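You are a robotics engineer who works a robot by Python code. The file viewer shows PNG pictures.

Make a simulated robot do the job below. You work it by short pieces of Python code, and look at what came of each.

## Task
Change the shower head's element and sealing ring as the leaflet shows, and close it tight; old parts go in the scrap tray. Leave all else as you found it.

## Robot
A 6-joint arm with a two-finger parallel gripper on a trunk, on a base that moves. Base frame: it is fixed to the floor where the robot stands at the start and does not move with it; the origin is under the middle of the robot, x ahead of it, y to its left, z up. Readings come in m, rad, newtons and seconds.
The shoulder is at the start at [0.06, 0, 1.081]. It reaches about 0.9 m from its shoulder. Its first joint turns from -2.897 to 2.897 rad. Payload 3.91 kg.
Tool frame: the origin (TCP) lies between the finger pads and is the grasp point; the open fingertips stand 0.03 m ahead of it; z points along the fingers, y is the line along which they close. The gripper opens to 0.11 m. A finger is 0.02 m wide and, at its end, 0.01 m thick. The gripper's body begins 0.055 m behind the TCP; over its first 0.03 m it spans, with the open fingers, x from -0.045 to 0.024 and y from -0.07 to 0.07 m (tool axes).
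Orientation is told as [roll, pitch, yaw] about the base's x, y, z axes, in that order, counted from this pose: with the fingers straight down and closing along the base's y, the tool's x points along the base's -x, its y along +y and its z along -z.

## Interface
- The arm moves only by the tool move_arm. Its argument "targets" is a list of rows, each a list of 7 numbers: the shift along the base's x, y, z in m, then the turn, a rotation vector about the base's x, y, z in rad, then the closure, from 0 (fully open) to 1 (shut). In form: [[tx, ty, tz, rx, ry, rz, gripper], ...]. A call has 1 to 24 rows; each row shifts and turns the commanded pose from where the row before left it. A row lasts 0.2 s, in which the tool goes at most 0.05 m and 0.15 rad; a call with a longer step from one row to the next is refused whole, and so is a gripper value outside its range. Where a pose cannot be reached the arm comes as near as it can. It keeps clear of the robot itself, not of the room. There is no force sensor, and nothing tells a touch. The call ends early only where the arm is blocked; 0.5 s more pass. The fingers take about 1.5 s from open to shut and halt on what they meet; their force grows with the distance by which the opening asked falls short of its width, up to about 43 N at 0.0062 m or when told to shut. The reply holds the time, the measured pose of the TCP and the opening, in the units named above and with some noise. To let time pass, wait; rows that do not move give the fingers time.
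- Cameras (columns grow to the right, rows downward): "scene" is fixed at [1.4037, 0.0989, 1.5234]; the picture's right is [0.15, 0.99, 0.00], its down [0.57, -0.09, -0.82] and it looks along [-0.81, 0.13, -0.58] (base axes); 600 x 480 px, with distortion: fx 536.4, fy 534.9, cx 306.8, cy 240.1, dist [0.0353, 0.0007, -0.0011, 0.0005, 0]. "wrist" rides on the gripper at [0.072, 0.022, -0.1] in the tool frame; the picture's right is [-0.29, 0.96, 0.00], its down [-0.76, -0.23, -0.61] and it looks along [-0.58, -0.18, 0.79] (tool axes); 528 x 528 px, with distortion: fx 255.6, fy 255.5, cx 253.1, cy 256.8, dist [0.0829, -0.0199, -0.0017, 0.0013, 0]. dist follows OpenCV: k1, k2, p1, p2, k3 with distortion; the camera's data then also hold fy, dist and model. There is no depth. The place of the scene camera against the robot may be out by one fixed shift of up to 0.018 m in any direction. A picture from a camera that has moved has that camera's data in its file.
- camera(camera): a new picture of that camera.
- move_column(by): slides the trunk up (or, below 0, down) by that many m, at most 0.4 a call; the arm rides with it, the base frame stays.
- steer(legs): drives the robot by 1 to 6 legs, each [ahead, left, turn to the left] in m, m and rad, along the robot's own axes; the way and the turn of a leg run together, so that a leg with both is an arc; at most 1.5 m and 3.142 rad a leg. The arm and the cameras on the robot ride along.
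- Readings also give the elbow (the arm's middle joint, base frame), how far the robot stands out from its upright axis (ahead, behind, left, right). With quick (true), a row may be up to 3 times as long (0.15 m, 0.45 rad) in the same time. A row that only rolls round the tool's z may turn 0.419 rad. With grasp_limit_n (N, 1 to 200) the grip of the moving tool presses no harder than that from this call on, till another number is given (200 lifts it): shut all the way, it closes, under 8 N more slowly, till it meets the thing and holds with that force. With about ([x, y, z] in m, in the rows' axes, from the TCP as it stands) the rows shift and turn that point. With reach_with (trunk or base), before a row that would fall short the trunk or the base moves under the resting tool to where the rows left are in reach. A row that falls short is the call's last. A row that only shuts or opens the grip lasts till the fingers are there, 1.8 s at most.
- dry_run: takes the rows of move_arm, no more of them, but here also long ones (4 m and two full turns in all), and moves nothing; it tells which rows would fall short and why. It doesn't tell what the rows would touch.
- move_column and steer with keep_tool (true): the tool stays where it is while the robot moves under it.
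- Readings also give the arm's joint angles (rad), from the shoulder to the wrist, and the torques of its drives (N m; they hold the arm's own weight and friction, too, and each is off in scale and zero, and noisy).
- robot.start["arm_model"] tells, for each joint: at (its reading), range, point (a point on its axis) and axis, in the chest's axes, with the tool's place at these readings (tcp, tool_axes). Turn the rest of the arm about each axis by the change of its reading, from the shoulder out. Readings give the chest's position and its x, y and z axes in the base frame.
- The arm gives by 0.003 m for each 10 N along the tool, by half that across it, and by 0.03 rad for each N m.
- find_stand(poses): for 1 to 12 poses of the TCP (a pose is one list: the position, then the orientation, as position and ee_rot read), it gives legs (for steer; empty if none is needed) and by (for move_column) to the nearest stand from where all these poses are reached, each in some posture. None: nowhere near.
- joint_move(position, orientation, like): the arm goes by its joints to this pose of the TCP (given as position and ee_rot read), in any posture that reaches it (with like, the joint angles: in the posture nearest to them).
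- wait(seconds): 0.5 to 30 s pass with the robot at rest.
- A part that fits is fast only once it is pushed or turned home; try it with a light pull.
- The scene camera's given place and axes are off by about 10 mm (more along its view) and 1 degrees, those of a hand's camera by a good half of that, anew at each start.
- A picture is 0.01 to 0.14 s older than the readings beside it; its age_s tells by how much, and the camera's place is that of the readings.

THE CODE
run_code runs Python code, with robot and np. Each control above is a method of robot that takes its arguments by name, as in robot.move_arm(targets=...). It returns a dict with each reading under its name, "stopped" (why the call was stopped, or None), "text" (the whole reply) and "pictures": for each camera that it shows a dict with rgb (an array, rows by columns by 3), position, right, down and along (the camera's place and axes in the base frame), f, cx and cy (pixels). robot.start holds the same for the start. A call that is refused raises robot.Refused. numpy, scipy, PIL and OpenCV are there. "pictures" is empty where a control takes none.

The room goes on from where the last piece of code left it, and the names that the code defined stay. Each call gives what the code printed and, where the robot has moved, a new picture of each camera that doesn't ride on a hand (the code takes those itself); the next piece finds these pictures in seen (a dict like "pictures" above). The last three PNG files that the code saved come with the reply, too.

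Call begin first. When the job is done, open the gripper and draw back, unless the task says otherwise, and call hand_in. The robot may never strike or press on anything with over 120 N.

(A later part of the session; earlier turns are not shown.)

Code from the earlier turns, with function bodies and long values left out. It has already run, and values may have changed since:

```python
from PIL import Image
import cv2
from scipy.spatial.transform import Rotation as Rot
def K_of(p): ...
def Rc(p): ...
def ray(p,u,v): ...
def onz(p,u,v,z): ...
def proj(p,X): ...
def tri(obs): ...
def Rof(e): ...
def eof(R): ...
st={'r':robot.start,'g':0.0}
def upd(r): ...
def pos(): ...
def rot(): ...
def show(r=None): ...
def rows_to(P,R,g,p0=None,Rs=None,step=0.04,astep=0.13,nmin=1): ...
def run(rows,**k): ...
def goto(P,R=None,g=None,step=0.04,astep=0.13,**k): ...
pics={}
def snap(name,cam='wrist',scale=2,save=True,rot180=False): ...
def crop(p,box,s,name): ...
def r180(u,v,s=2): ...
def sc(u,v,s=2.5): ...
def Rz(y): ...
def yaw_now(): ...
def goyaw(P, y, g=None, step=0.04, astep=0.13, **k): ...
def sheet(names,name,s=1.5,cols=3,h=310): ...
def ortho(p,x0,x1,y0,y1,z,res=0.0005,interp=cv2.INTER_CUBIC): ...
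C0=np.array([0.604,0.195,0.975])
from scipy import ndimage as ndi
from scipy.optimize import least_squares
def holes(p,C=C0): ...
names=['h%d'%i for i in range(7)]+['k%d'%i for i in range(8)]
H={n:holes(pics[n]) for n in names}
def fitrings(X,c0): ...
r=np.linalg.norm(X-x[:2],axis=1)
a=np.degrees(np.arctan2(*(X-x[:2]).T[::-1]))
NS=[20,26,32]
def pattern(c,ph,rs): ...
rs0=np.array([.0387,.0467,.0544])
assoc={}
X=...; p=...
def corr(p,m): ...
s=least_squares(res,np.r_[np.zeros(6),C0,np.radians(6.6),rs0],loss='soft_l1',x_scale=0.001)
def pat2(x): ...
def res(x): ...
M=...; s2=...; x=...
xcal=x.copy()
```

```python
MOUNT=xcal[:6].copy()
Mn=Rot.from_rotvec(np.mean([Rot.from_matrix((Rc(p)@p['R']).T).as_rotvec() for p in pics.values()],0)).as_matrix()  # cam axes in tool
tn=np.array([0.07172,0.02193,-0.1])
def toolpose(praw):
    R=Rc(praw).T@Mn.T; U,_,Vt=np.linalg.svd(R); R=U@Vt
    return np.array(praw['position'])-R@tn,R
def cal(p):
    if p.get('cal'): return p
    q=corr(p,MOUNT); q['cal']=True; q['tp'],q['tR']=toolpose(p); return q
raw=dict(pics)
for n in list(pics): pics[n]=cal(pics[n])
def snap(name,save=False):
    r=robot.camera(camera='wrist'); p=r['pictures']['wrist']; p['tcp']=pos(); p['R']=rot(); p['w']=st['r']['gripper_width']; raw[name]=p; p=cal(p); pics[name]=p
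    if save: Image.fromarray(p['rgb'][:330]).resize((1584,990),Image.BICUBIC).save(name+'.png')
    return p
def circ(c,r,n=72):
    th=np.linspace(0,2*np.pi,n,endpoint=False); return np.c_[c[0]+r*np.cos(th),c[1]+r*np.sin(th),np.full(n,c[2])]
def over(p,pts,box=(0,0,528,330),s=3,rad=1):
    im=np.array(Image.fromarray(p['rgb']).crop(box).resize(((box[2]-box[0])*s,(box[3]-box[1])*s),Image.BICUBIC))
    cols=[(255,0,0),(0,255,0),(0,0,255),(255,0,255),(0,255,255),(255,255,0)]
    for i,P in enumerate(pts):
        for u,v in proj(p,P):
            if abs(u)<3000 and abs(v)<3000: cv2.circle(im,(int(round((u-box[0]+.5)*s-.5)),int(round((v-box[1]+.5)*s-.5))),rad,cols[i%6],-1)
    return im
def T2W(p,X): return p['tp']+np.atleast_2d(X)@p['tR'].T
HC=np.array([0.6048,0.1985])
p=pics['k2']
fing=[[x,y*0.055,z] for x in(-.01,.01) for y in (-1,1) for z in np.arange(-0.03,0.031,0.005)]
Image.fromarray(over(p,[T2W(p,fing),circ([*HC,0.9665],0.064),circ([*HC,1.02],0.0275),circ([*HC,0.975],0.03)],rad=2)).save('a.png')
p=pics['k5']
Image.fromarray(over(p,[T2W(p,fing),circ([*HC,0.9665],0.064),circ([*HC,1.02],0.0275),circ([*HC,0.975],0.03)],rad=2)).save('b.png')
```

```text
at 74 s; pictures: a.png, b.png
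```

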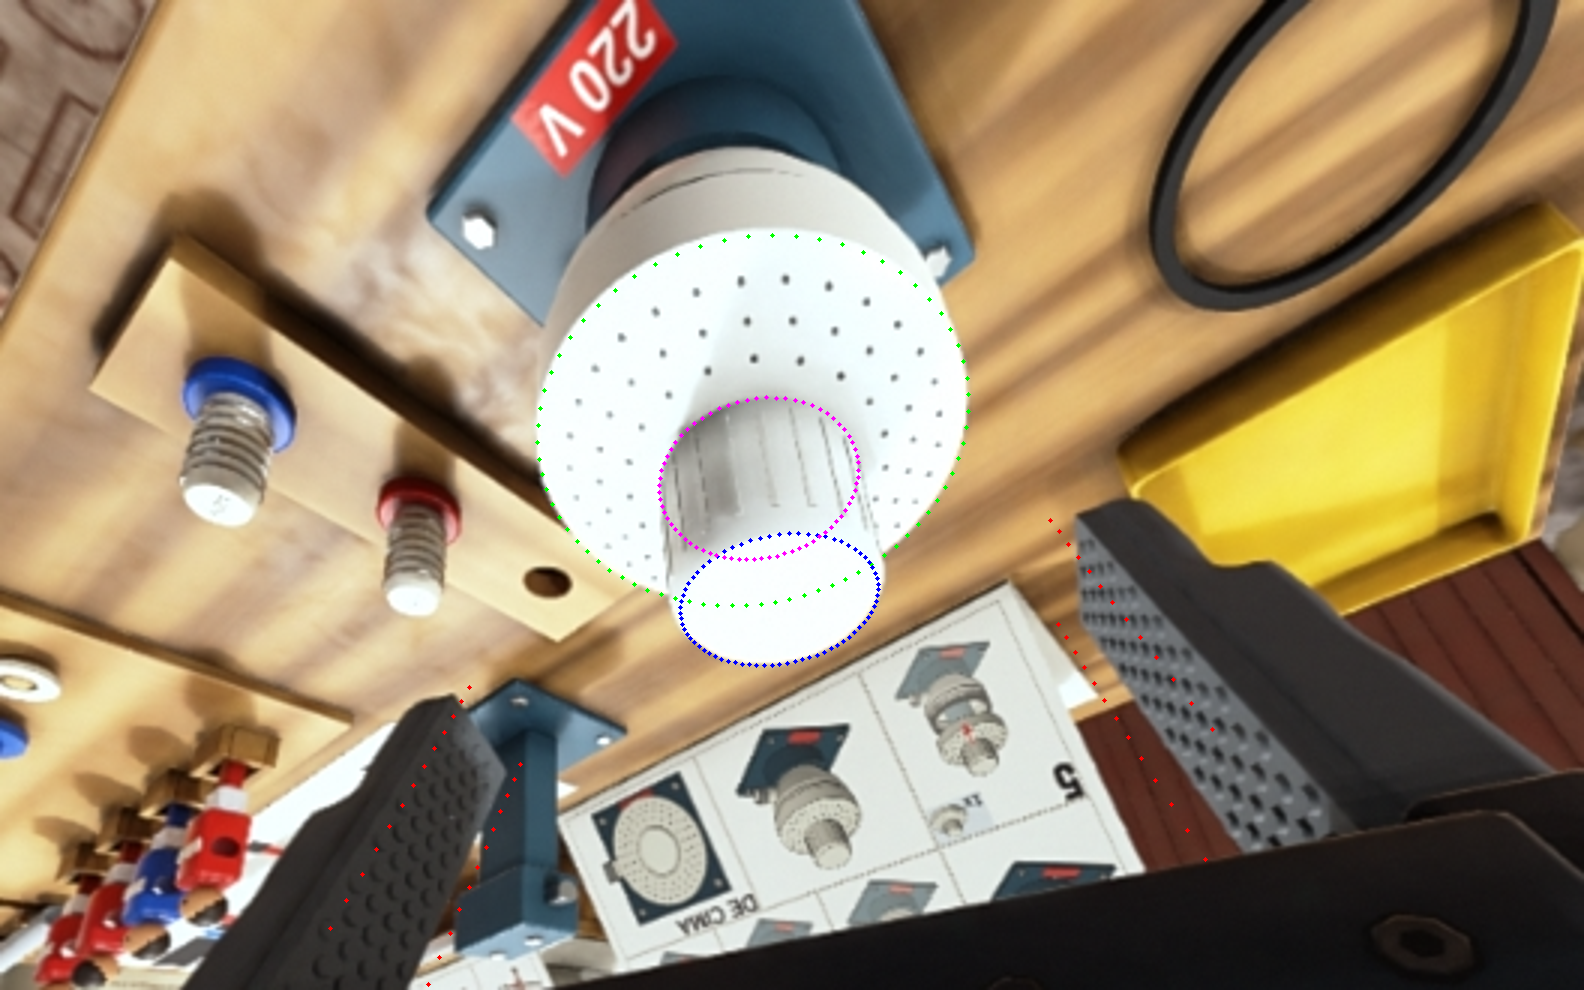

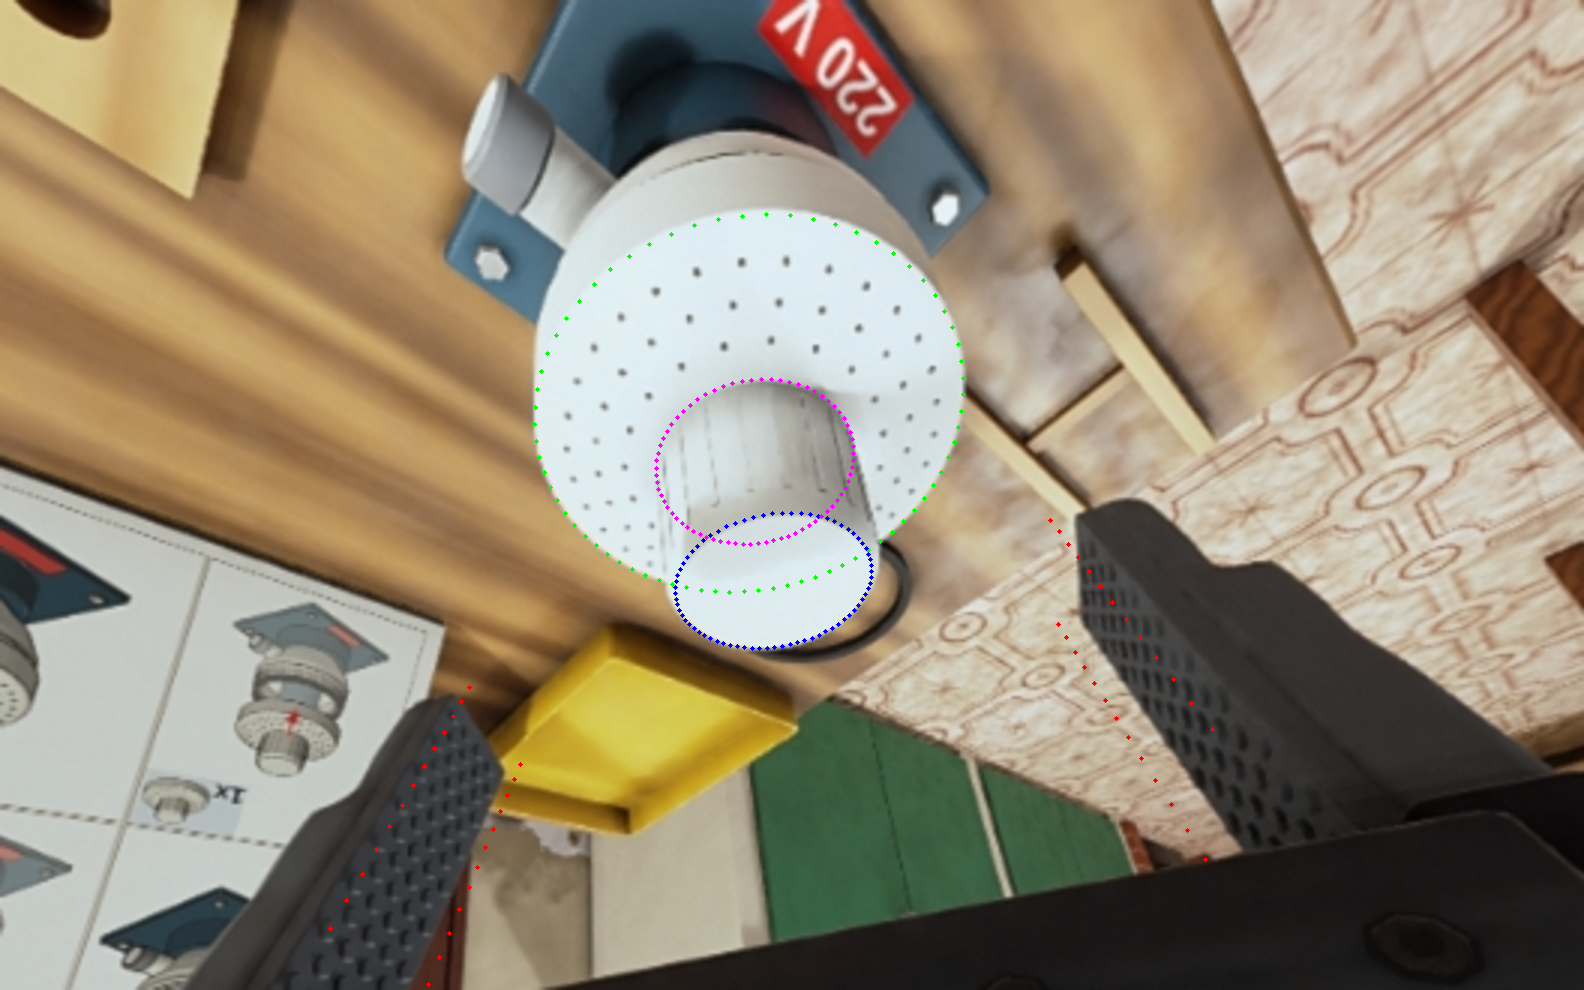

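```python
def u3(u,v,s=3,box=(0,0)): return ((u+.5)/s-.5+box[0],(v+.5)/s-.5+box[1])
goyaw([0.60,0.195,1.10],1.7)
for n,P,y in [('r0',[0.45,0.14,0.98],1.7),('r1',[0.45,0.14,0.98],2.9),('r2',[0.43,0.30,0.98],2.4),('r3',[0.43,0.30,0.98],1.2)]:
    if n=='r0': goyaw([0.45,0.14,1.10],y)
    goyaw(P,y); upd(robot.wait(seconds=0.5)); show(); snap(n)
sheet(['r0','r1','r2','r3'],'a',cols=2)
```

```text
t 78.5 pos [0.4478, 0.1424, 0.9798] rot [-0.001, 0.001, 1.706] w 0.1098 q [-0.173, 0.374, 0.0, 1.925, 0.002, 0.845, 0.157] tq [0.15, -10.08, 0.28, -5.34, 0.03, 0.06, -0.1] stop None
t 81.3 pos [0.4508, 0.1394, 0.981] rot [0.007, 0.003, 2.896] w 0.1098 q [-0.169, 0.365, 0.0, 1.936, 0.002, 0.848, -1.04] tq [0.12, -9.7, 0.28, -5.19, 0.03, 0.06, -0.08] stop None
t 83.9 pos [0.4277, 0.3023, 0.9809] rot [-0.006, -0.002, 2.402] w 0.1098 q [-0.122, 0.705, 0.0, 1.379, -0.003, 1.054, -0.59] tq [0.03, -15.85, 0.24, -6.26, 0.02, 0.02, -0.11] stop None
t 86.7 pos [0.4289, 0.2987, 0.9781] rot [0.001, -0.002, 1.198] w 0.1098 q [-0.119, 0.707, 0.0, 1.391, 0.0, 1.042, 0.609] tq [0.1, -16.04, 0.26, -6.28, 0.06, 0.02, -0.15] stop None
at 87 s; pictures: scene, a.png
```

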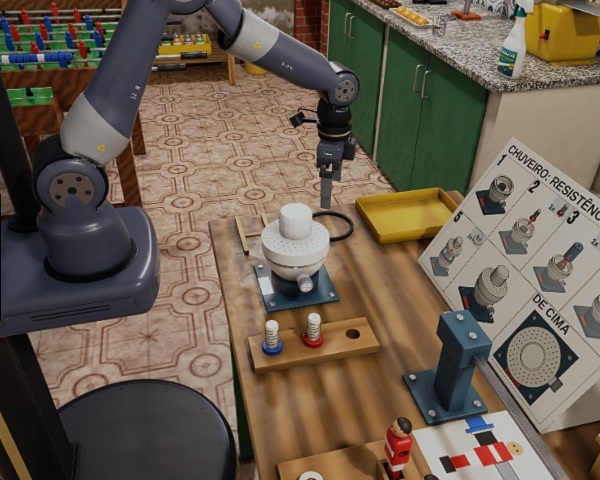

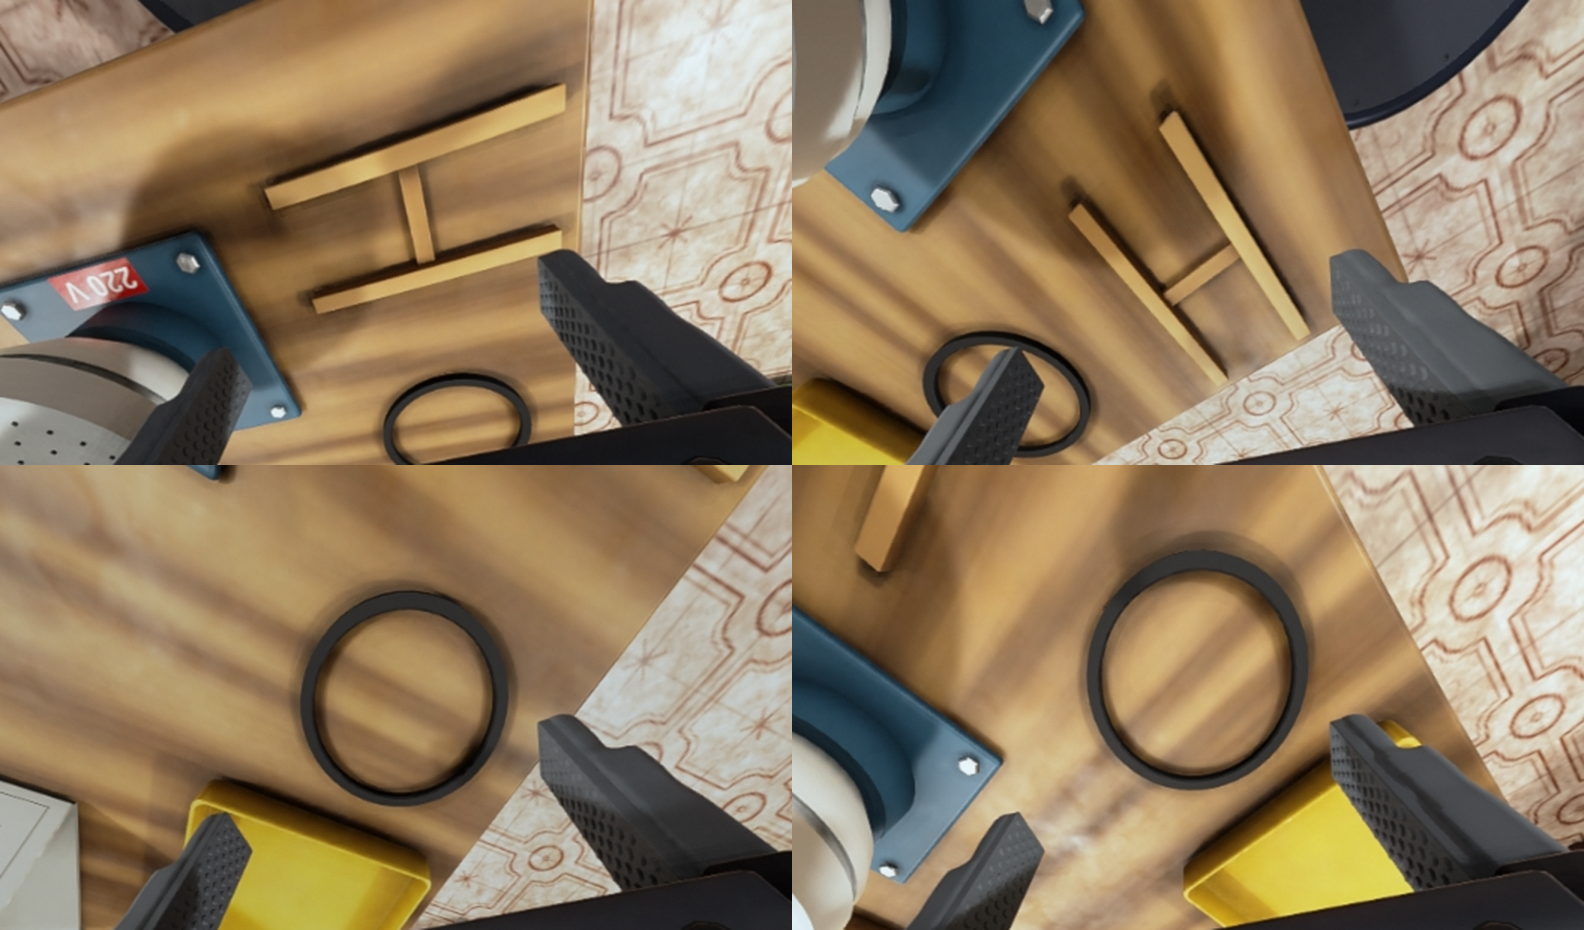

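```python
def hp(im):
    g=im.astype(float).mean(2); return ndi.gaussian_filter(g,1)-ndi.gaussian_filter(g,8)
def sweep(a,b,box,zs,res=0.0005):
    out=[]
    for z in zs:
        A=hp(ortho(pics[a],*box,z,res));B=hp(ortho(pics[b],*box,z,res)); out.append(np.corrcoef(A.ravel(),B.ravel())[0,1])
    return np.array(out)
zs=np.arange(0.835,0.865,0.001)
for a,b,box in [('r2','r3',(0.385,0.445,0.265,0.325)),('r0','r1',(0.42,0.52,0.16,0.2)),('r2','h1',(0.385,0.445,0.265,0.325)),('h0','h4',(0.55,0.7,0.31,0.36)),('r2','r0',(0.38,0.5,0.19,0.22))]:
    c=sweep(a,b,box,zs); print(a,b,zs[c.argmax()],c.max())
def grid(im,x0,x1,y0,y1,res,stp=0.02):
    im=im.copy()
    for x in np.arange(np.ceil(x0/stp)*stp,x1,stp):
        u=int(round((x-x0)/res)); cv2.line(im,(u,0),(u,8),(0,255,0),1); cv2.putText(im,'%.2f'%x,(u-14,20),0,0.35,(0,255,0),1)
        for y in np.arange(np.ceil(y0/stp)*stp,y1,stp):
            v=int(round((y1-y)/res)); cv2.circle(im,(u,v),1,(0,255,0),-1)
    for y in np.arange(np.ceil(y0/stp)*stp,y1,stp):
        v=int(round((y1-y)/res)); cv2.putText(im,'%.2f'%y,(2,v+4),0,0.35,(0,255,0),1)
    return im
def og(n,box,z,res,stp=0.02): return grid(ortho(pics[n],*box,z,res),*box,res,stp)
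b=(0.33,0.53,0.05,0.21); b2=(0.32,0.52,0.215,0.375)
Image.fromarray(np.vstack([np.hstack([og('r0',b,0.858,0.00025),og('r1',b,0.858,0.00025)]),np.hstack([og('r2',b2,0.855,0.00025),og('r3',b2,0.855,0.00025)])])).save('a.png')
```

```text
r2 r3 0.843 0.9456810461461753
r0 r1 0.865 0.9179929162602871
r2 h1 0.865 0.8989063380271609
h0 h4 0.856 0.1977922294711486
r2 r0 0.857 0.11962009024210953
at 87 s; pictures: a.png
```

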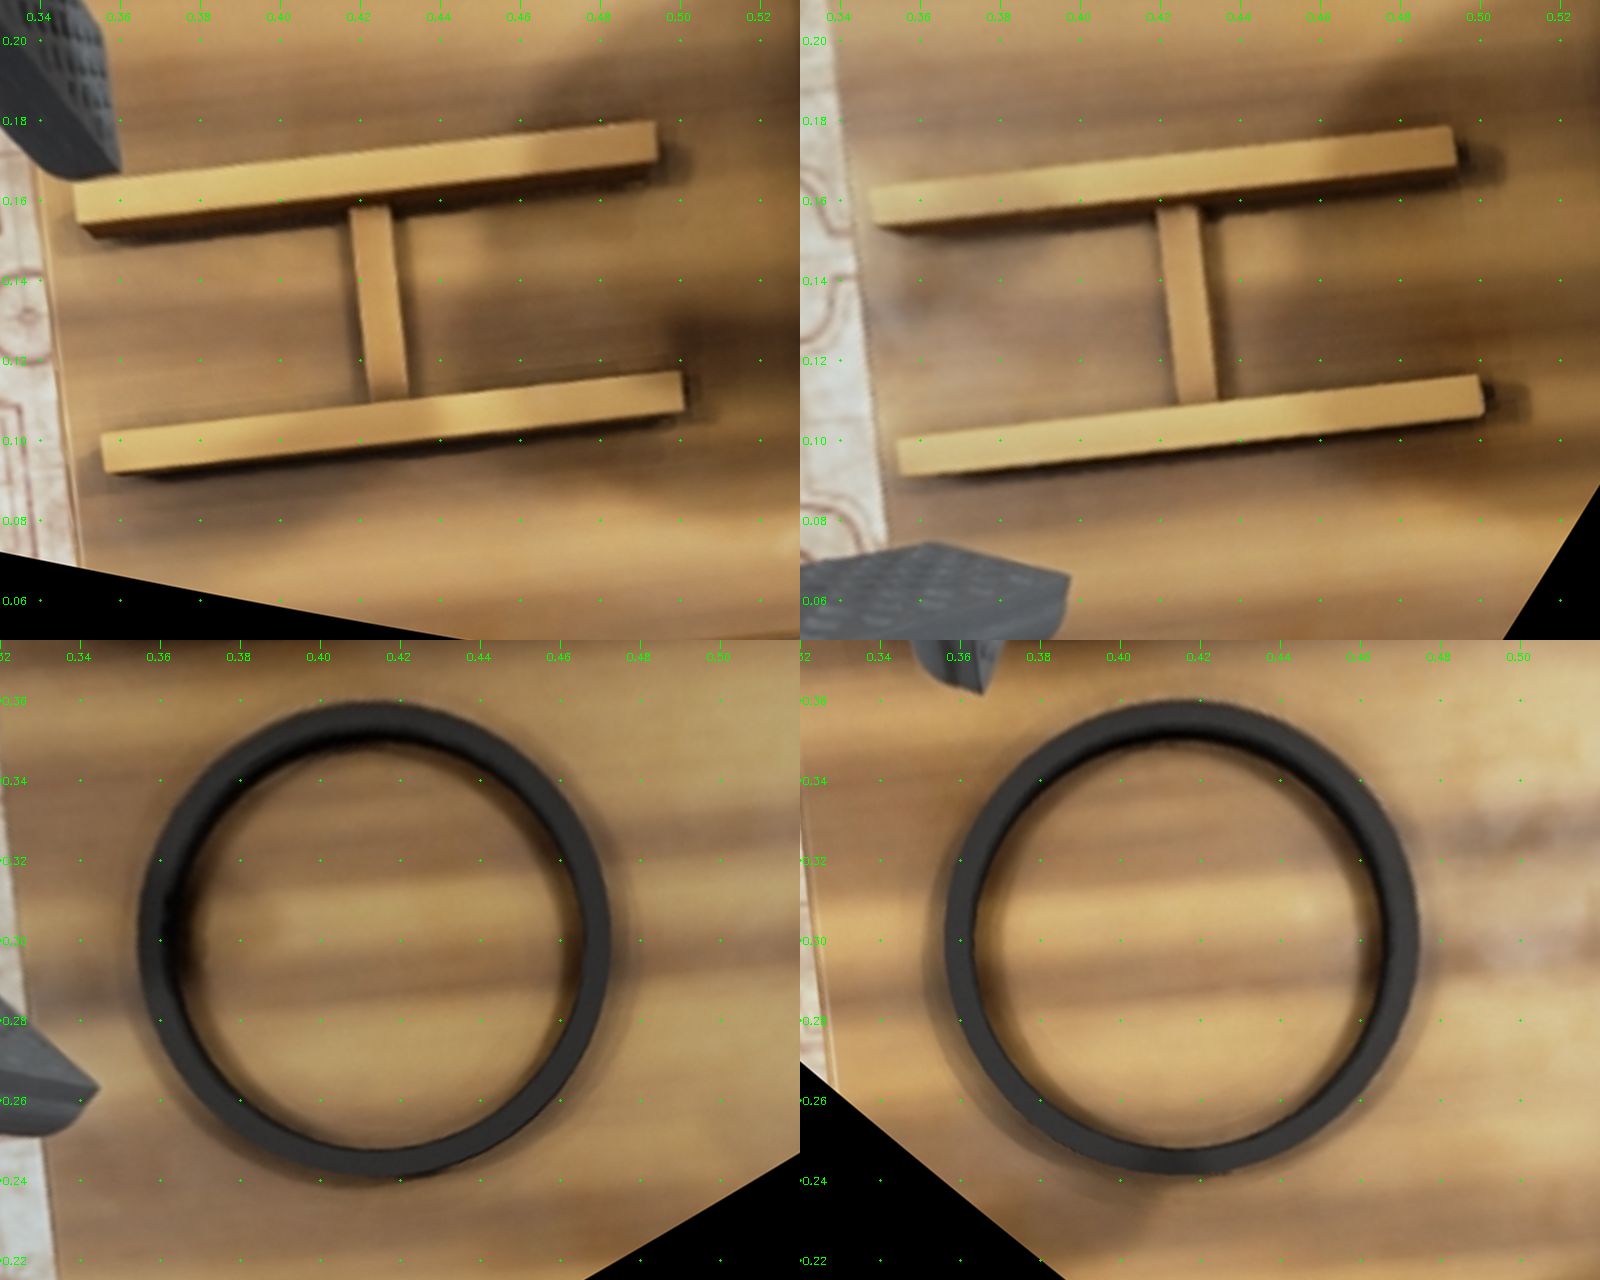

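```python
for a,b,box in [('r2','h2',(0.385,0.445,0.265,0.335)),('r2','h3',(0.385,0.445,0.265,0.335)),('r3','h3',(0.385,0.445,0.265,0.335)),('r3','k0',(0.49,0.53,0.27,0.36)),('k6','k0',(0.60,0.70,0.32,0.40)),('r0','h3',(0.38,0.5,0.055,0.08)),('r2','h6',(0.49,0.55,0.28,0.36))]:
    c=sweep(a,b,box,zs); print(a,b,zs[c.argmax()],c.max())
def blob(p,X,r=5):
    u,v=proj(p,X)[0]
    if not(r+1<u<526-r and r+1<v<300): return None
    return u,v
B0=[[0.551,0.1345,0.86],[0.6695,0.147,0.86],[0.657,0.265,0.86],[0.5385,0.252,0.86]]
tiles=[]
nn=['h0','h1','h2','h3','h4','h5','h6','k1','k2','k3','k5','k6','k7','r0','r1','r3']
for b in B0:
    tiles.append(np.hstack([ortho(pics[n],b[0]-.01,b[0]+.00999,b[1]-.00999,b[1]+.01,0.86,0.0002) for n in nn]))
Image.fromarray(np.vstack(tiles)).save('a.png')
```

```text
r2 h2 0.865 0.5962344884790693
r2 h3 0.852 0.7741529475710872
r3 h3 0.855 0.885013340926578
r3 k0 0.848 0.19397741078411032
k6 k0 0.856 0.10808041747205348
r0 h3 0.857 0.5240739919252532
r2 h6 0.865 0.04814465547703685
at 87 s; pictures: a.png
```

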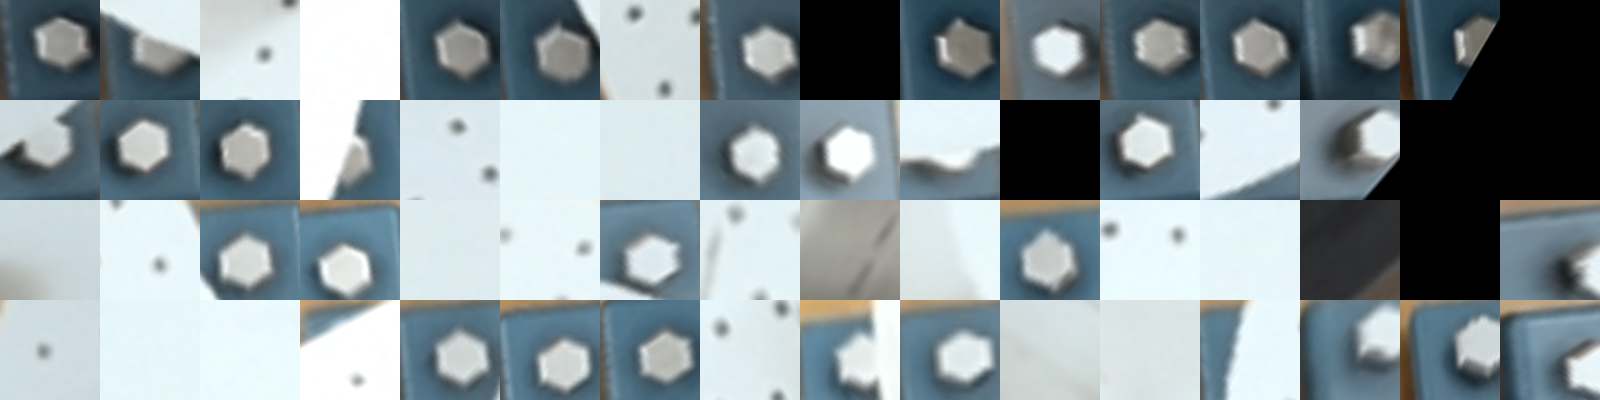

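```python
def bolt_obs(p,b,half=0.009):
    res=0.0002
    im=ortho(p,b[0]-half,b[0]+half,b[1]-half,b[1]+half,b[2],res).astype(float)
    red=im[...,0]; bgv=np.percentile(red,30); hi=np.percentile(red,90)
    if hi-bgv<45 or im.sum(2).min()==0: return None
    m=red>(bgv+hi)/2; lab,n=ndi.label(m); k=lab[lab.shape[0]//2,lab.shape[1]//2]
    if k==0: return None
    mm=lab==k; area=mm.sum()*res*res
    if mm[0].any() or mm[-1].any() or mm[:,0].any() or mm[:,-1].any() or not 5e-5<area<1.2e-4: return None
    v,u=ndi.center_of_mass(mm); X=[b[0]-half+u*res,b[1]+half-v*res,b[2]]
    return proj(p,X)[0]
BOLT=[]
for b in [[0.5535,0.135,0.864],[0.6695,0.147,0.864],[0.657,0.263,0.864],[0.541,0.251,0.864]]:
    ob=[]
    for n in pics:
        if n[0] in 'hkr':
            uv=bolt_obs(pics[n],b)
            if uv is not None: ob.append((pics[n],*uv))
    X,e=tri(ob); print(X,np.round(np.array(e)*1000,1)); BOLT.append(X)
BOLT=np.array(BOLT); print(BOLT.mean(0))
b=(0.46,0.56,0.08,0.2)
Image.fromarray(np.hstack([og(n,b,0.862,0.0003,0.01) for n in ['r0','r1','k6','k5','k4']])).save('a.png')
Image.fromarray(over(pics['r3'],[circ([0.4145,0.3005,0.858],0.058),circ([0.4145,0.3005,0.852],0.051)],box=(150,20,400,250),s=5)).save('b.png')
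```

```text
[0.5537 0.135  0.8629] [1.1 0.6 0.7 0.8 1.8 0.7 1.  0.5 0.9 1.6]
[0.6692 0.1473 0.8602] [1.1 0.6 1.8 0.8 1.4]
[0.6566 0.2623 0.8615] [0.4 1.3 1.  0.5]
[0.5418 0.2494 0.8662] [1.1 1.1 1.7 0.4 1.6 1.1 2.4]
[0.6053 0.1985 0.8627]
at 87 s; pictures: a.png, b.png
```

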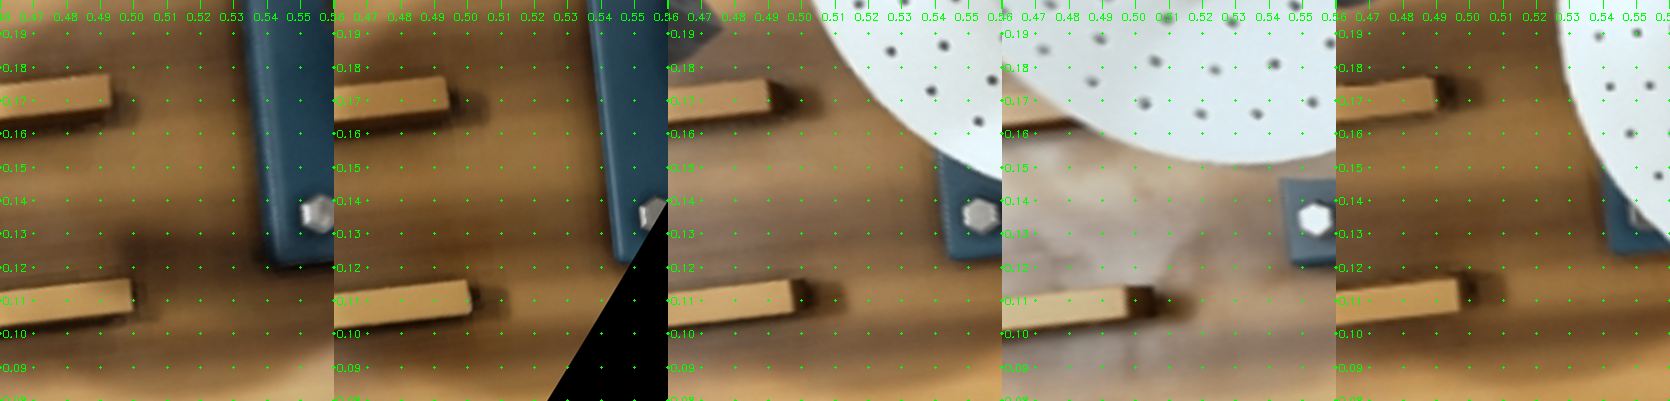

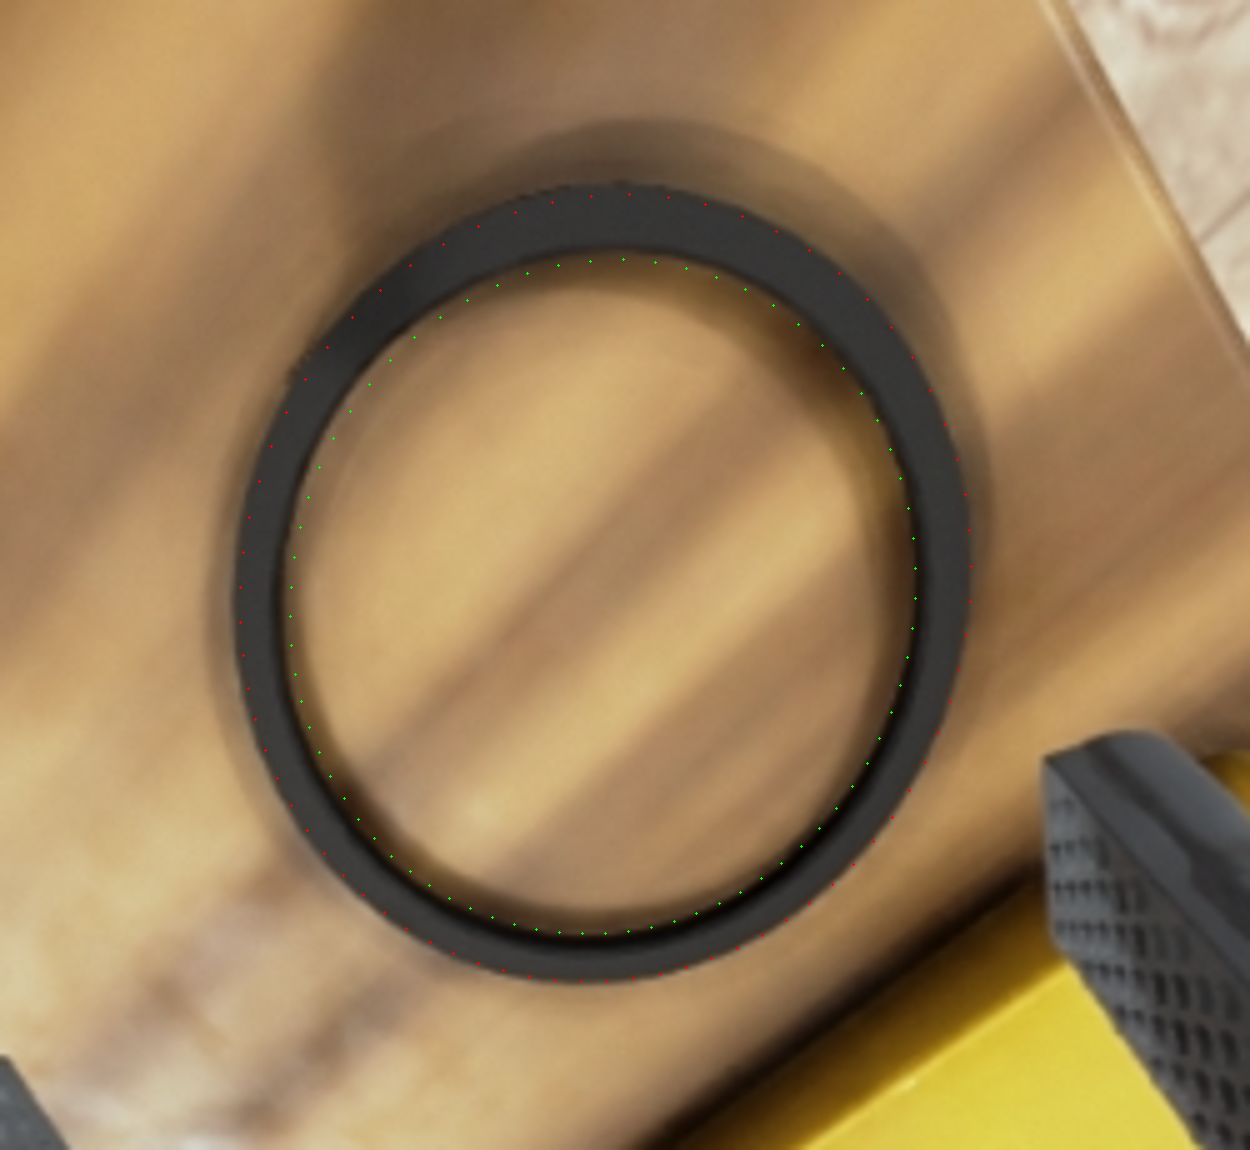

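```python
cmd={'p':pos().copy(),'R':rot().copy(),'y':yaw_now()}
log=[]
def err(r=None):
    r=r or st['r']; return np.r_[np.array(r['position'])-cmd['p'],Rot.from_matrix(Rof(r['ee_rot'])@cmd['R'].T).as_rotvec()]
def send(rows,quiet=False,**k):
    for i in range(0,len(rows),24):
        ch=rows[i:i+24]
        r=upd(robot.move_arm(targets=[list(map(float,x)) for x in ch],**k))
        for x in ch:
            cmd['p']=cmd['p']+np.array(x[:3]); cmd['R']=Rot.from_rotvec(x[3:6]).as_matrix()@cmd['R']; cmd['y']+=x[5]
        st['g']=ch[-1][6]
        if r['stopped']:
            print('STOPPED',r['stopped'],r['text']); raise RuntimeError('stopped')
    e=err(); log.append(e)
    if not quiet: print('t %.1f cmd'%r['clock'],cmd['p'],'y %.3f'%cmd['y'],'err mm',(e[:3]*1000).round(1),'mrad',(e[3:]*1000).round(0),'w',r['gripper_width'],'tq',r['joint torques'])
    return r
def mv(P=None,y=None,g=None,step=0.04,astep=0.14,tilt=None,n=1,**k):
    # tilt: rotation vector (base axes) applied on top of the upright pose
    P=cmd['p'] if P is None else np.array(P,float); y0=cmd['y']; y=y0 if y is None else y; g=st['g'] if g is None else g
    t0=Rot.from_matrix(cmd['R']@Rz(y0).T).as_rotvec(); t1=cmd.get('tilt',np.zeros(3)) if tilt is None else np.array(tilt,float)
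    d=P-cmd['p']; n=max(n,int(np.ceil(np.linalg.norm(d)/step)),int(np.ceil(np.hypot(y-y0,np.linalg.norm(t1-t0))/astep)))
    rows=[];Rp=cmd['R']
    for i in range(1,n+1):
        Rn=Rot.from_rotvec(t0+(t1-t0)*i/n).as_matrix()@Rz(y0+(y-y0)*i/n)
        rows.append(np.r_[d/n,Rot.from_matrix(Rn@Rp.T).as_rotvec(),g]); Rp=Rn
    r=send(rows,**k); cmd['y']=y; cmd['tilt']=t1
    return r
def grip(g,**k): return send([[0,0,0,0,0,0,g]],**k)
def camerr(p): return np.r_[p['tp']-cmd['p'],Rot.from_matrix(p['tR']@cmd['R'].T).as_rotvec()]*1000
mv([0.43,0.30,1.10])
mv([*HC,1.10],0.5)
E=[]
for y in [0.0,-0.4,-0.8,-1.2]:
    mv([*HC,1.08],y); p=snap('t'); print('   cam',camerr(p).round(1)); E.append(camerr(p))
show()
```

```text
t 88.0 cmd [0.43 0.3  1.1 ] y 1.198 err mm [ 2.2 -1.6  1.4] mrad [2. 1. 1.] w 0.1098 tq [0.24, -14.47, 0.27, -7.49, 0.07, 0.0, -0.12]
t 89.6 cmd [0.6048 0.1985 1.1   ] y 0.500 err mm [ 2.8  0.7 -2.1] mrad [-1.  3.  1.] w 0.1098 tq [-0.44, -10.13, 0.23, -7.14, -0.02, 0.1, -0.06]
t 91.0 cmd [0.6048 0.1985 1.08  ] y 0.000 err mm [ 1.4  0.1 -0.8] mrad [6. 0. 1.] w 0.1098 tq [0.46, -9.67, 0.26, -7.07, 0.06, -0.02, -0.16]
   cam [ 2.3 -0.8 -0.8  4.8 -2.1  0.6]
t 92.0 cmd [0.6048 0.1985 1.08  ] y -0.400 err mm [ 1.7 -0.3  0.3] mrad [ 6. -2. -2.] w 0.1098 tq [-0.06, -10.54, 0.19, -6.58, 0.0, -0.08, -0.09]
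   cam [ 1.6 -0.8  0.   4.1 -4.  -2.7]
t 92.9 cmd [0.6048 0.1985 1.08  ] y -0.800 err mm [ 2.6 -0.3  0.1] mrad [ 1. -6. -3.] w 0.1098 tq [0.21, -9.77, 0.24, -7.04, 0.03, -0.09, -0.11]
   cam [ 2.5  0.1  0.6  0.9 -5.4 -3. ]
t 93.8 cmd [0.6048 0.1985 1.08  ] y -1.200 err mm [ 2.9 -0.8 -0.4] mrad [ 4. -8. -5.] w 0.1098 tq [0.36, -10.4, 0.14, -6.76, -0.01, -0.07, -0.18]
   cam [ 2.5 -0.8 -0.3  7.5 -7.2 -2.9]
t 93.8 pos [0.6077, 0.1977, 1.0796] rot [0.009, 0.001, -1.205] w 0.1098 q [0.281, 0.298, 0.0, 1.651, -0.005, 1.185, 2.613] tq [0.36, -10.4, 0.14, -6.76, -0.01, -0.07, -0.18] stop None
at 94 s; pictures: scene
```

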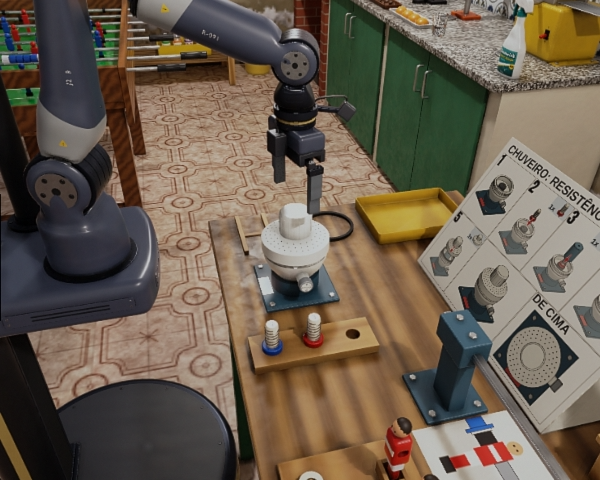

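```python
CAPM=pat2(xcal)
def pnp_cap(p,M=CAPM,free_rot=False):
    h=holes(p); 
    def mk(x):
        q=dict(p); Rd=Rot.from_rotvec(x[3:6] if free_rot else np.zeros(3)).as_matrix()
        q['position']=p['tp']+x[:3]+Rd@(p['position']-p['tp']); q['right'],q['down'],q['along']=Rc(p)@Rd.T; return q
    x=np.zeros(6)
    for it in range(2):
        D=np.linalg.norm(h[:,None]-proj(mk(x),M)[None],axis=2); ok=D.min(1)<3.5; idx=D.argmin(1)[ok]
        s=least_squares(lambda x:np.r_[(proj(mk(x),M[idx])-h[ok]).ravel(),x[3:]*10],x,x_scale=0.001,loss='soft_l1',f_scale=0.3); x=s.x
    return x,ok.sum(),np.std(s.fun)
for i in range(10):
    if i<4: send([[0,0,0,0,0,0,0]])
    else: mv([*HC,1.08+0.01*(i%2)],-1.2+0.2*(i%2))
    p=snap('t'); x,n,e=pnp_cap(p,free_rot=True); print('   cam',camerr(p).round(1),'pnp',(camerr(p)+x*1000).round(1),n,round(e,2))
```

```text
t 94.1 cmd [0.6048 0.1985 1.08  ] y -1.200 err mm [ 2.9 -0.7 -0.3] mrad [ 7. -6. -1.] w 0.1098 tq [0.06, -10.09, 0.25, -7.09, 0.01, 0.0, -0.16]
   cam [ 2.9 -0.5 -0.1  6.  -6.8 -1.7] pnp [ 2.9 -2.  -0.5 15.2 -6.3 -1.4] 59 0.09
t 94.4 cmd [0.6048 0.1985 1.08  ] y -1.200 err mm [ 2.9 -0.7 -0.3] mrad [ 7. -6. -1.] w 0.1098 tq [-0.03, -9.91, 0.27, -7.15, 0.01, -0.01, -0.15]
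   cam [ 2.9 -0.4 -0.   6.1 -6.9 -0.8] pnp [ 2.8 -2.  -0.5 15.3 -6.7 -0.4] 59 0.09
t 94.7 cmd [0.6048 0.1985 1.08  ] y -1.200 err mm [ 2.9 -0.7 -0.3] mrad [ 7. -6. -1.] w 0.1098 tq [0.15, -9.95, 0.26, -6.99, 0.04, -0.01, -0.11]
   cam [ 2.9 -0.4 -0.1  6.  -6.9 -0.5] pnp [ 2.8 -2.  -0.4 15.6 -6.6 -0.2] 59 0.09
t 95.0 cmd [0.6048 0.1985 1.08  ] y -1.200 err mm [ 2.9 -0.7 -0.3] mrad [ 7. -6. -1.] w 0.1098 tq [0.05, -10.02, 0.23, -6.87, 0.02, -0.01, -0.11]
   cam [ 2.9 -0.4 -0.1  6.  -6.9 -0.5] pnp [ 2.8 -1.9 -0.4 15.2 -6.9 -0.2] 59 0.09
t 95.3 cmd [0.6048 0.1985 1.08  ] y -1.200 err mm [ 2.9 -0.7 -0.3] mrad [ 7. -6. -1.] w 0.1098 tq [0.12, -10.09, 0.22, -6.99, 0.02, 0.0, -0.11]
   cam [ 2.9 -0.4 -0.1  6.  -6.8 -0.4] pnp [ 2.8 -2.  -0.5 15.4 -6.8 -0.2] 59 0.09
t 96.5 cmd [0.6048 0.1985 1.09  ] y -1.000 err mm [ 5.2 -1.1  1.1] mrad [ 5.  1. -0.] w 0.1098 tq [-0.11, -9.77, 0.25, -6.96, 0.02, 0.0, -0.08]
   cam [ 3.2 -1.1  0.8  8.1 -0.1 -0.7] pnp [ 3.4 -2.8  0.1 18.1  3.5  1.2] 61 0.1
t 97.3 cmd [0.6048 0.1985 1.08  ] y -1.200 err mm [ 3.3  0.  -0.9] mrad [ 4. -0.  2.] w 0.1098 tq [-0.55, -9.43, 0.19, -6.57, 0.01, -0.09, -0.07]
   cam [ 3.7 -2.5  0.7  7.  -0.5  3.4] pnp [ 2.  -2.6 -0.6 16.1 -0.8  2.6] 59 0.08
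t 98.2 cmd [0.6048 0.1985 1.09  ] y -1.000 err mm [2.3 0.8 2.3] mrad [ 5. -2. -1.] w 0.1098 tq [0.06, -10.03, 0.2, -7.21, 0.01, 0.02, -0.07]
   cam [ 2.7 -0.3  1.5  5.3 -1.5 -1.8] pnp [ 1.8 -1.4  0.6 14.5  0.2 -2.4] 60 0.1
t 99.1 cmd [0.6048 0.1985 1.08  ] y -1.200 err mm [ 3.4 -2.1  0.2] mrad [ 4. -3.  1.] w 0.1098 tq [0.15, -10.48, 0.29, -6.9, 0.02, 0.02, -0.17]
   cam [ 3.2 -2.1  0.7  2.9 -2.6  1.9] pnp [ 2.3 -2.9 -0.6 13.1 -1.5  0.7] 59 0.08
t 100.0 cmd [0.6048 0.1985 1.09  ] y -1.000 err mm [ 1.  -1.9  2.6] mrad [ 4. -2.  1.] w 0.1098 tq [-0.18, -9.6, 0.23, -7.26, 0.01, 0.06, -0.13]
   cam [ 0.7 -0.4  2.7  3.5 -1.7  4.9] pnp [ 1.3 -1.8  1.3 11.5 -1.1  3.2] 60 0.08
at 100 s; pictures: scene
```

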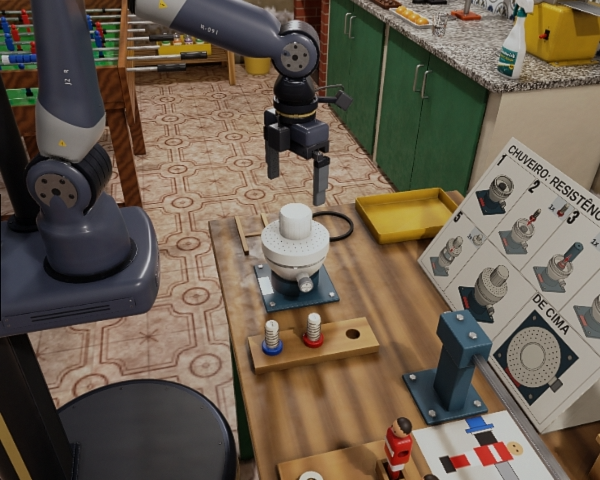

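```python
raw['h7']=raw['t']; pics['h7']=pics['t']; H['h7']=holes(pics['t'])
D=np.linalg.norm(H['h7'][:,None]-proj(pics['t'],CAPM)[None],axis=2); ok=D.min(1)<3.5; assoc['h7']=(H['h7'][ok],D.argmin(1)[ok])
names2=names+['h7']
TP={n:toolpose(raw[n]) for n in names2}
def shifted(p,tp,x):
    q=dict(p); Rd=Rot.from_rotvec(x[3:6]).as_matrix()
    q['position']=tp+x[:3]+Rd@(p['position']-tp); q['right'],q['down'],q['along']=Rc(p)@Rd.T; return q
def capmodel(x):
    M=pat2(x); c=x[6:9]; return (M-c)@Rot.from_rotvec([x[15],x[16],0]).as_matrix().T+c
def res(x):
    M=capmodel(x); out=[]
    for i,n in enumerate(names2):
        d=x[17+6*i:23+6*i]
        out.append((proj(shifted(corr(raw[n],x[:6]),TP[n][0],d),M[assoc[n][1]])-assoc[n][0]).ravel()/0.12)
        out.append(d/np.array([.0007]*3+[.002]*3))
    return np.concatenate(out)
s3=least_squares(res,np.r_[xcal,0,0,np.zeros(6*len(names2))],x_scale=0.001,loss='soft_l1',f_scale=2)
x=s3.x; cov=np.linalg.inv(s3.jac.T@s3.jac)
print(x[:17]); print(np.sqrt(np.diag(cov))[:17]); print(np.std(s3.fun)); print((x[17:].reshape(-1,6)*1000).round(1))
```

```text
[ 0.0028  0.0005  0.0069 -0.0076 -0.0127  0.0049  0.6048  0.1986  0.9685
  0.1058  0.0384  0.0465  0.0545  0.0042  0.0021  0.0003  0.0005]
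[0.0003 0.0009 0.0019 0.0007 0.0017 0.002  0.0002 0.0002 0.0009 0.0026
 0.0003 0.0004 0.0004 0.     0.     0.0007 0.0007]
0.6952489399559724
[[ 0.4 -0.8  0.9 -0.9  1.7  0.4]
 [ 0.2 -0.2  0.7 -0.8 -0.1  0.4]
 [-0.2 -0.  -0.8  0.3  0.6  1.8]
 [-0.3  0.6 -0.1  2.6 -1.1  1. ]
 [ 0.4  0.3 -0.5  0.1  0.4 -1.4]
 [ 0.4  1.   0.8  0.4  1.   0.1]
 [-0.1 -0.9 -0.9 -0.4  0.8  0.5]
 [ 0.2 -0.4  0.4 -0.1 -1.7  1. ]
 [-0.6  0.8  0.1 -0.4 -1.3 -0.4]
 [-0.1  0.1  0.1  0.7 -0.6  0. ]
 [-1.  -0.1  0.1  1.   0.5 -0. ]
 [ 0.1  0.4  0.4 -0.6  0.1 -0.7]
 [-0.1  0.5 -1.3  0.2  1.  -0.6]
 [ 0.1 -0.7  0.4 -1.8 -0.7 -1. ]
 [ 0.3 -0.4  0.3  0.7 -0.7  0.5]
 [ 0.3 -0.  -1.3 -1.  -0.4 -1.8]]
at 100 s; pictures: none, as the robot has not moved
```

```python
MOUNT=x[:6].copy(); xc2=x[:17].copy(); xc2[15:17]=0; CAPM=capmodel(xc2); HC=x[6:8].copy()
for n in raw: pics[n]=cal(raw[n])
for i,n in enumerate(names2):
    q=shifted(pics[n],TP[n][0],x[17+6*i:23+6*i]); pics[n]=q
BOLT=[]
for b in [[0.5535,0.135,0.864],[0.6695,0.147,0.864],[0.657,0.263,0.864],[0.541,0.251,0.864]]:
    ob=[]
    for n in names2:
        uv=bolt_obs(pics[n],b)
        if uv is not None: ob.append((pics[n],*uv))
    X,e=tri(ob); print(X,np.round(np.array(e)*1000,1)); BOLT.append(X)
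BOLT=np.array(BOLT); print(BOLT.mean(0))
p=pics['k5']
Image.fromarray(over(p,[T2W(p,fing),circ([*HC,0.9665],0.0635),circ([*HC,1.02],0.0275),circ([*HC,0.975],0.03)],rad=2)).save('b.png')
b=(0.46,0.56,0.08,0.2)
Image.fromarray(np.hstack([og(n,b,0.864,0.0003,0.01) for n in ['r0','r1','k6','k5','k4']])).save('a.png')
```

```text
[0.5533 0.1354 0.8594] [0.3 0.3 0.3 0.2 0.3 0.2 0.3 0.3 0.1]
[0.6683 0.1476 0.8604] [0.2 0.1 0.1 0.2 0.2]
[0.6559 0.262  0.8596] [0.2 0.1 0.2 0.1 0. ]
[0.5415 0.25   0.8599] [0.4 0.2 0.2 0.1 0.1 0.1]
[0.6048 0.1988 0.8598]
at 100 s; pictures: b.png, a.png
```

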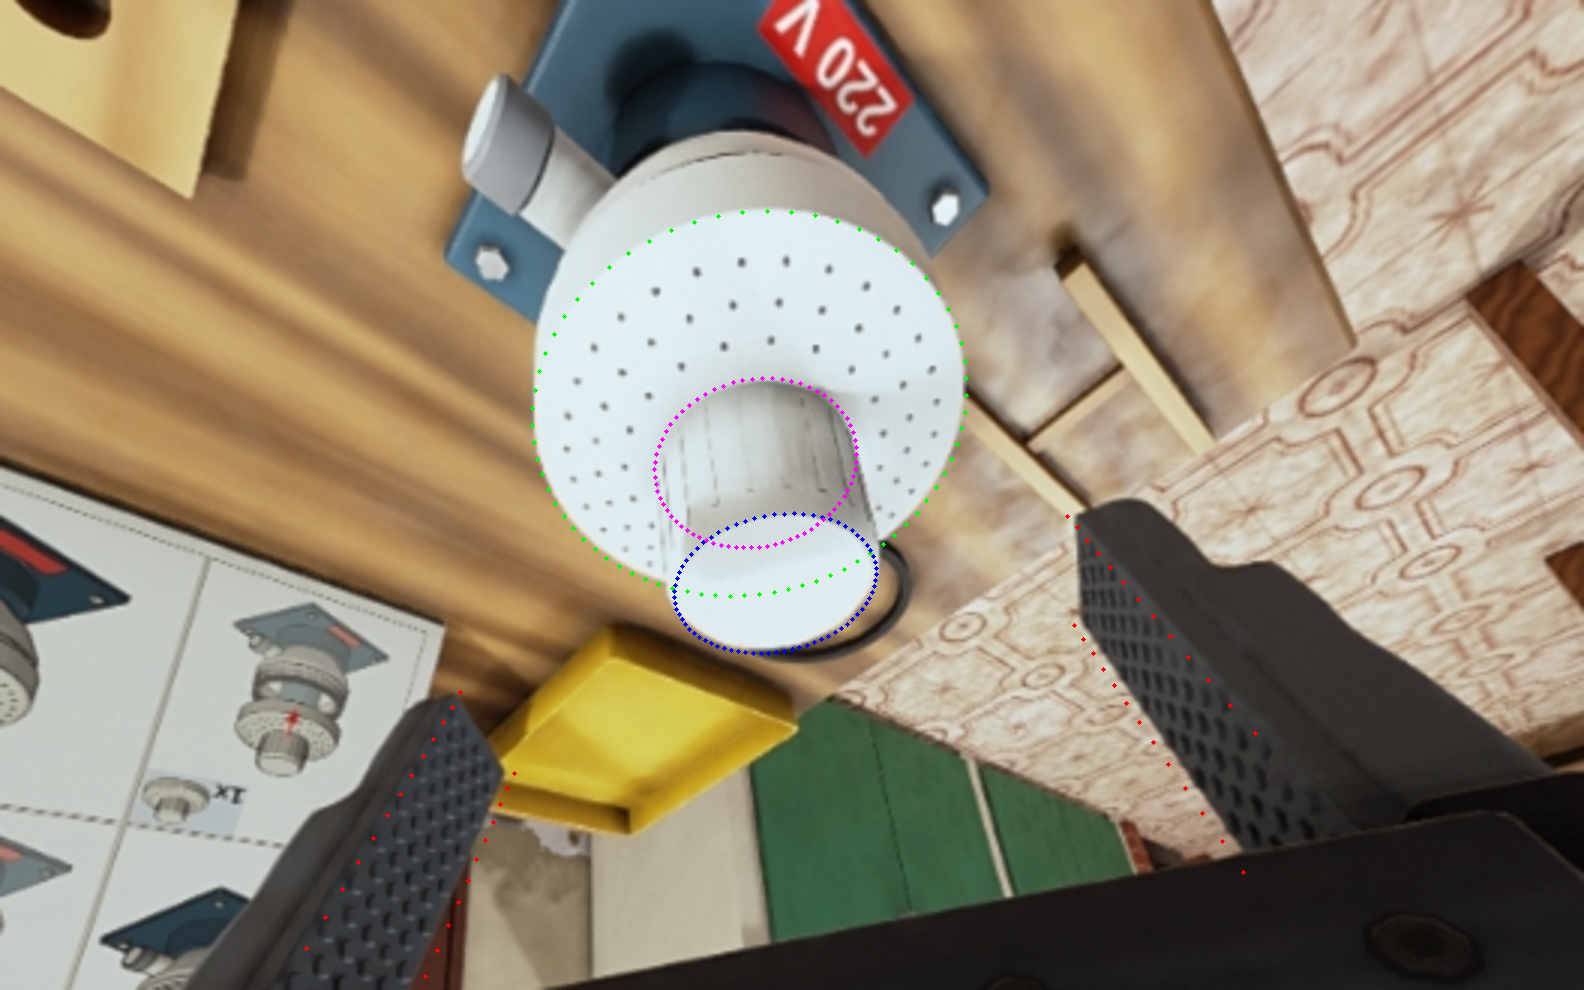

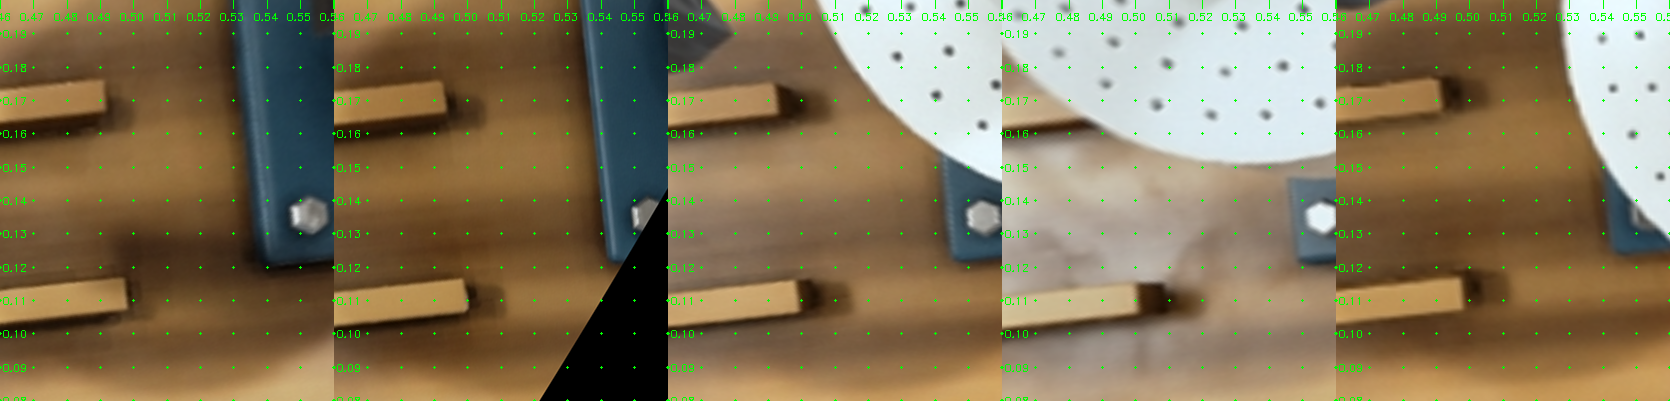

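```python
def shiftcmd(dp,dr=(0,0,0)):
    cmd['p']=cmd['p']+np.array(dp); cmd['R']=Rot.from_rotvec(dr).as_matrix()@cmd['R']; cmd['y']+=dr[2]
shiftcmd([0.0024,-0.001,0.0003],[0.005,-0.002,0])
mv([*HC,1.06],-1.3,0.15)
mv([*HC,1.013],step=0.02)
p=snap('g0',save=True); x_,n,e=pnp_cap(p,CAPM,True); print('pnp',(camerr(p)+x_*1000).round(1),n,e)
```

```text
t 100.9 cmd [0.6048 0.1986 1.06  ] y -1.300 err mm [0.3 2.  2.4] mrad [-2. -5. -1.] w 0.0941 tq [-0.12, -10.86, 0.19, -6.4, -0.01, -0.07, -0.16]
t 102.0 cmd [0.6048 0.1986 1.013 ] y -1.300 err mm [-0.2  2.1 -1.2] mrad [ 0. -4.  2.] w 0.0941 tq [-0.21, -11.47, 0.22, -5.83, 0.02, 0.04, -0.09]
pnp [-0.7  1.1 -1.9 -2.  -2.4  2.3] 42 0.08220101094723457
at 102 s; pictures: scene, g0.png
```

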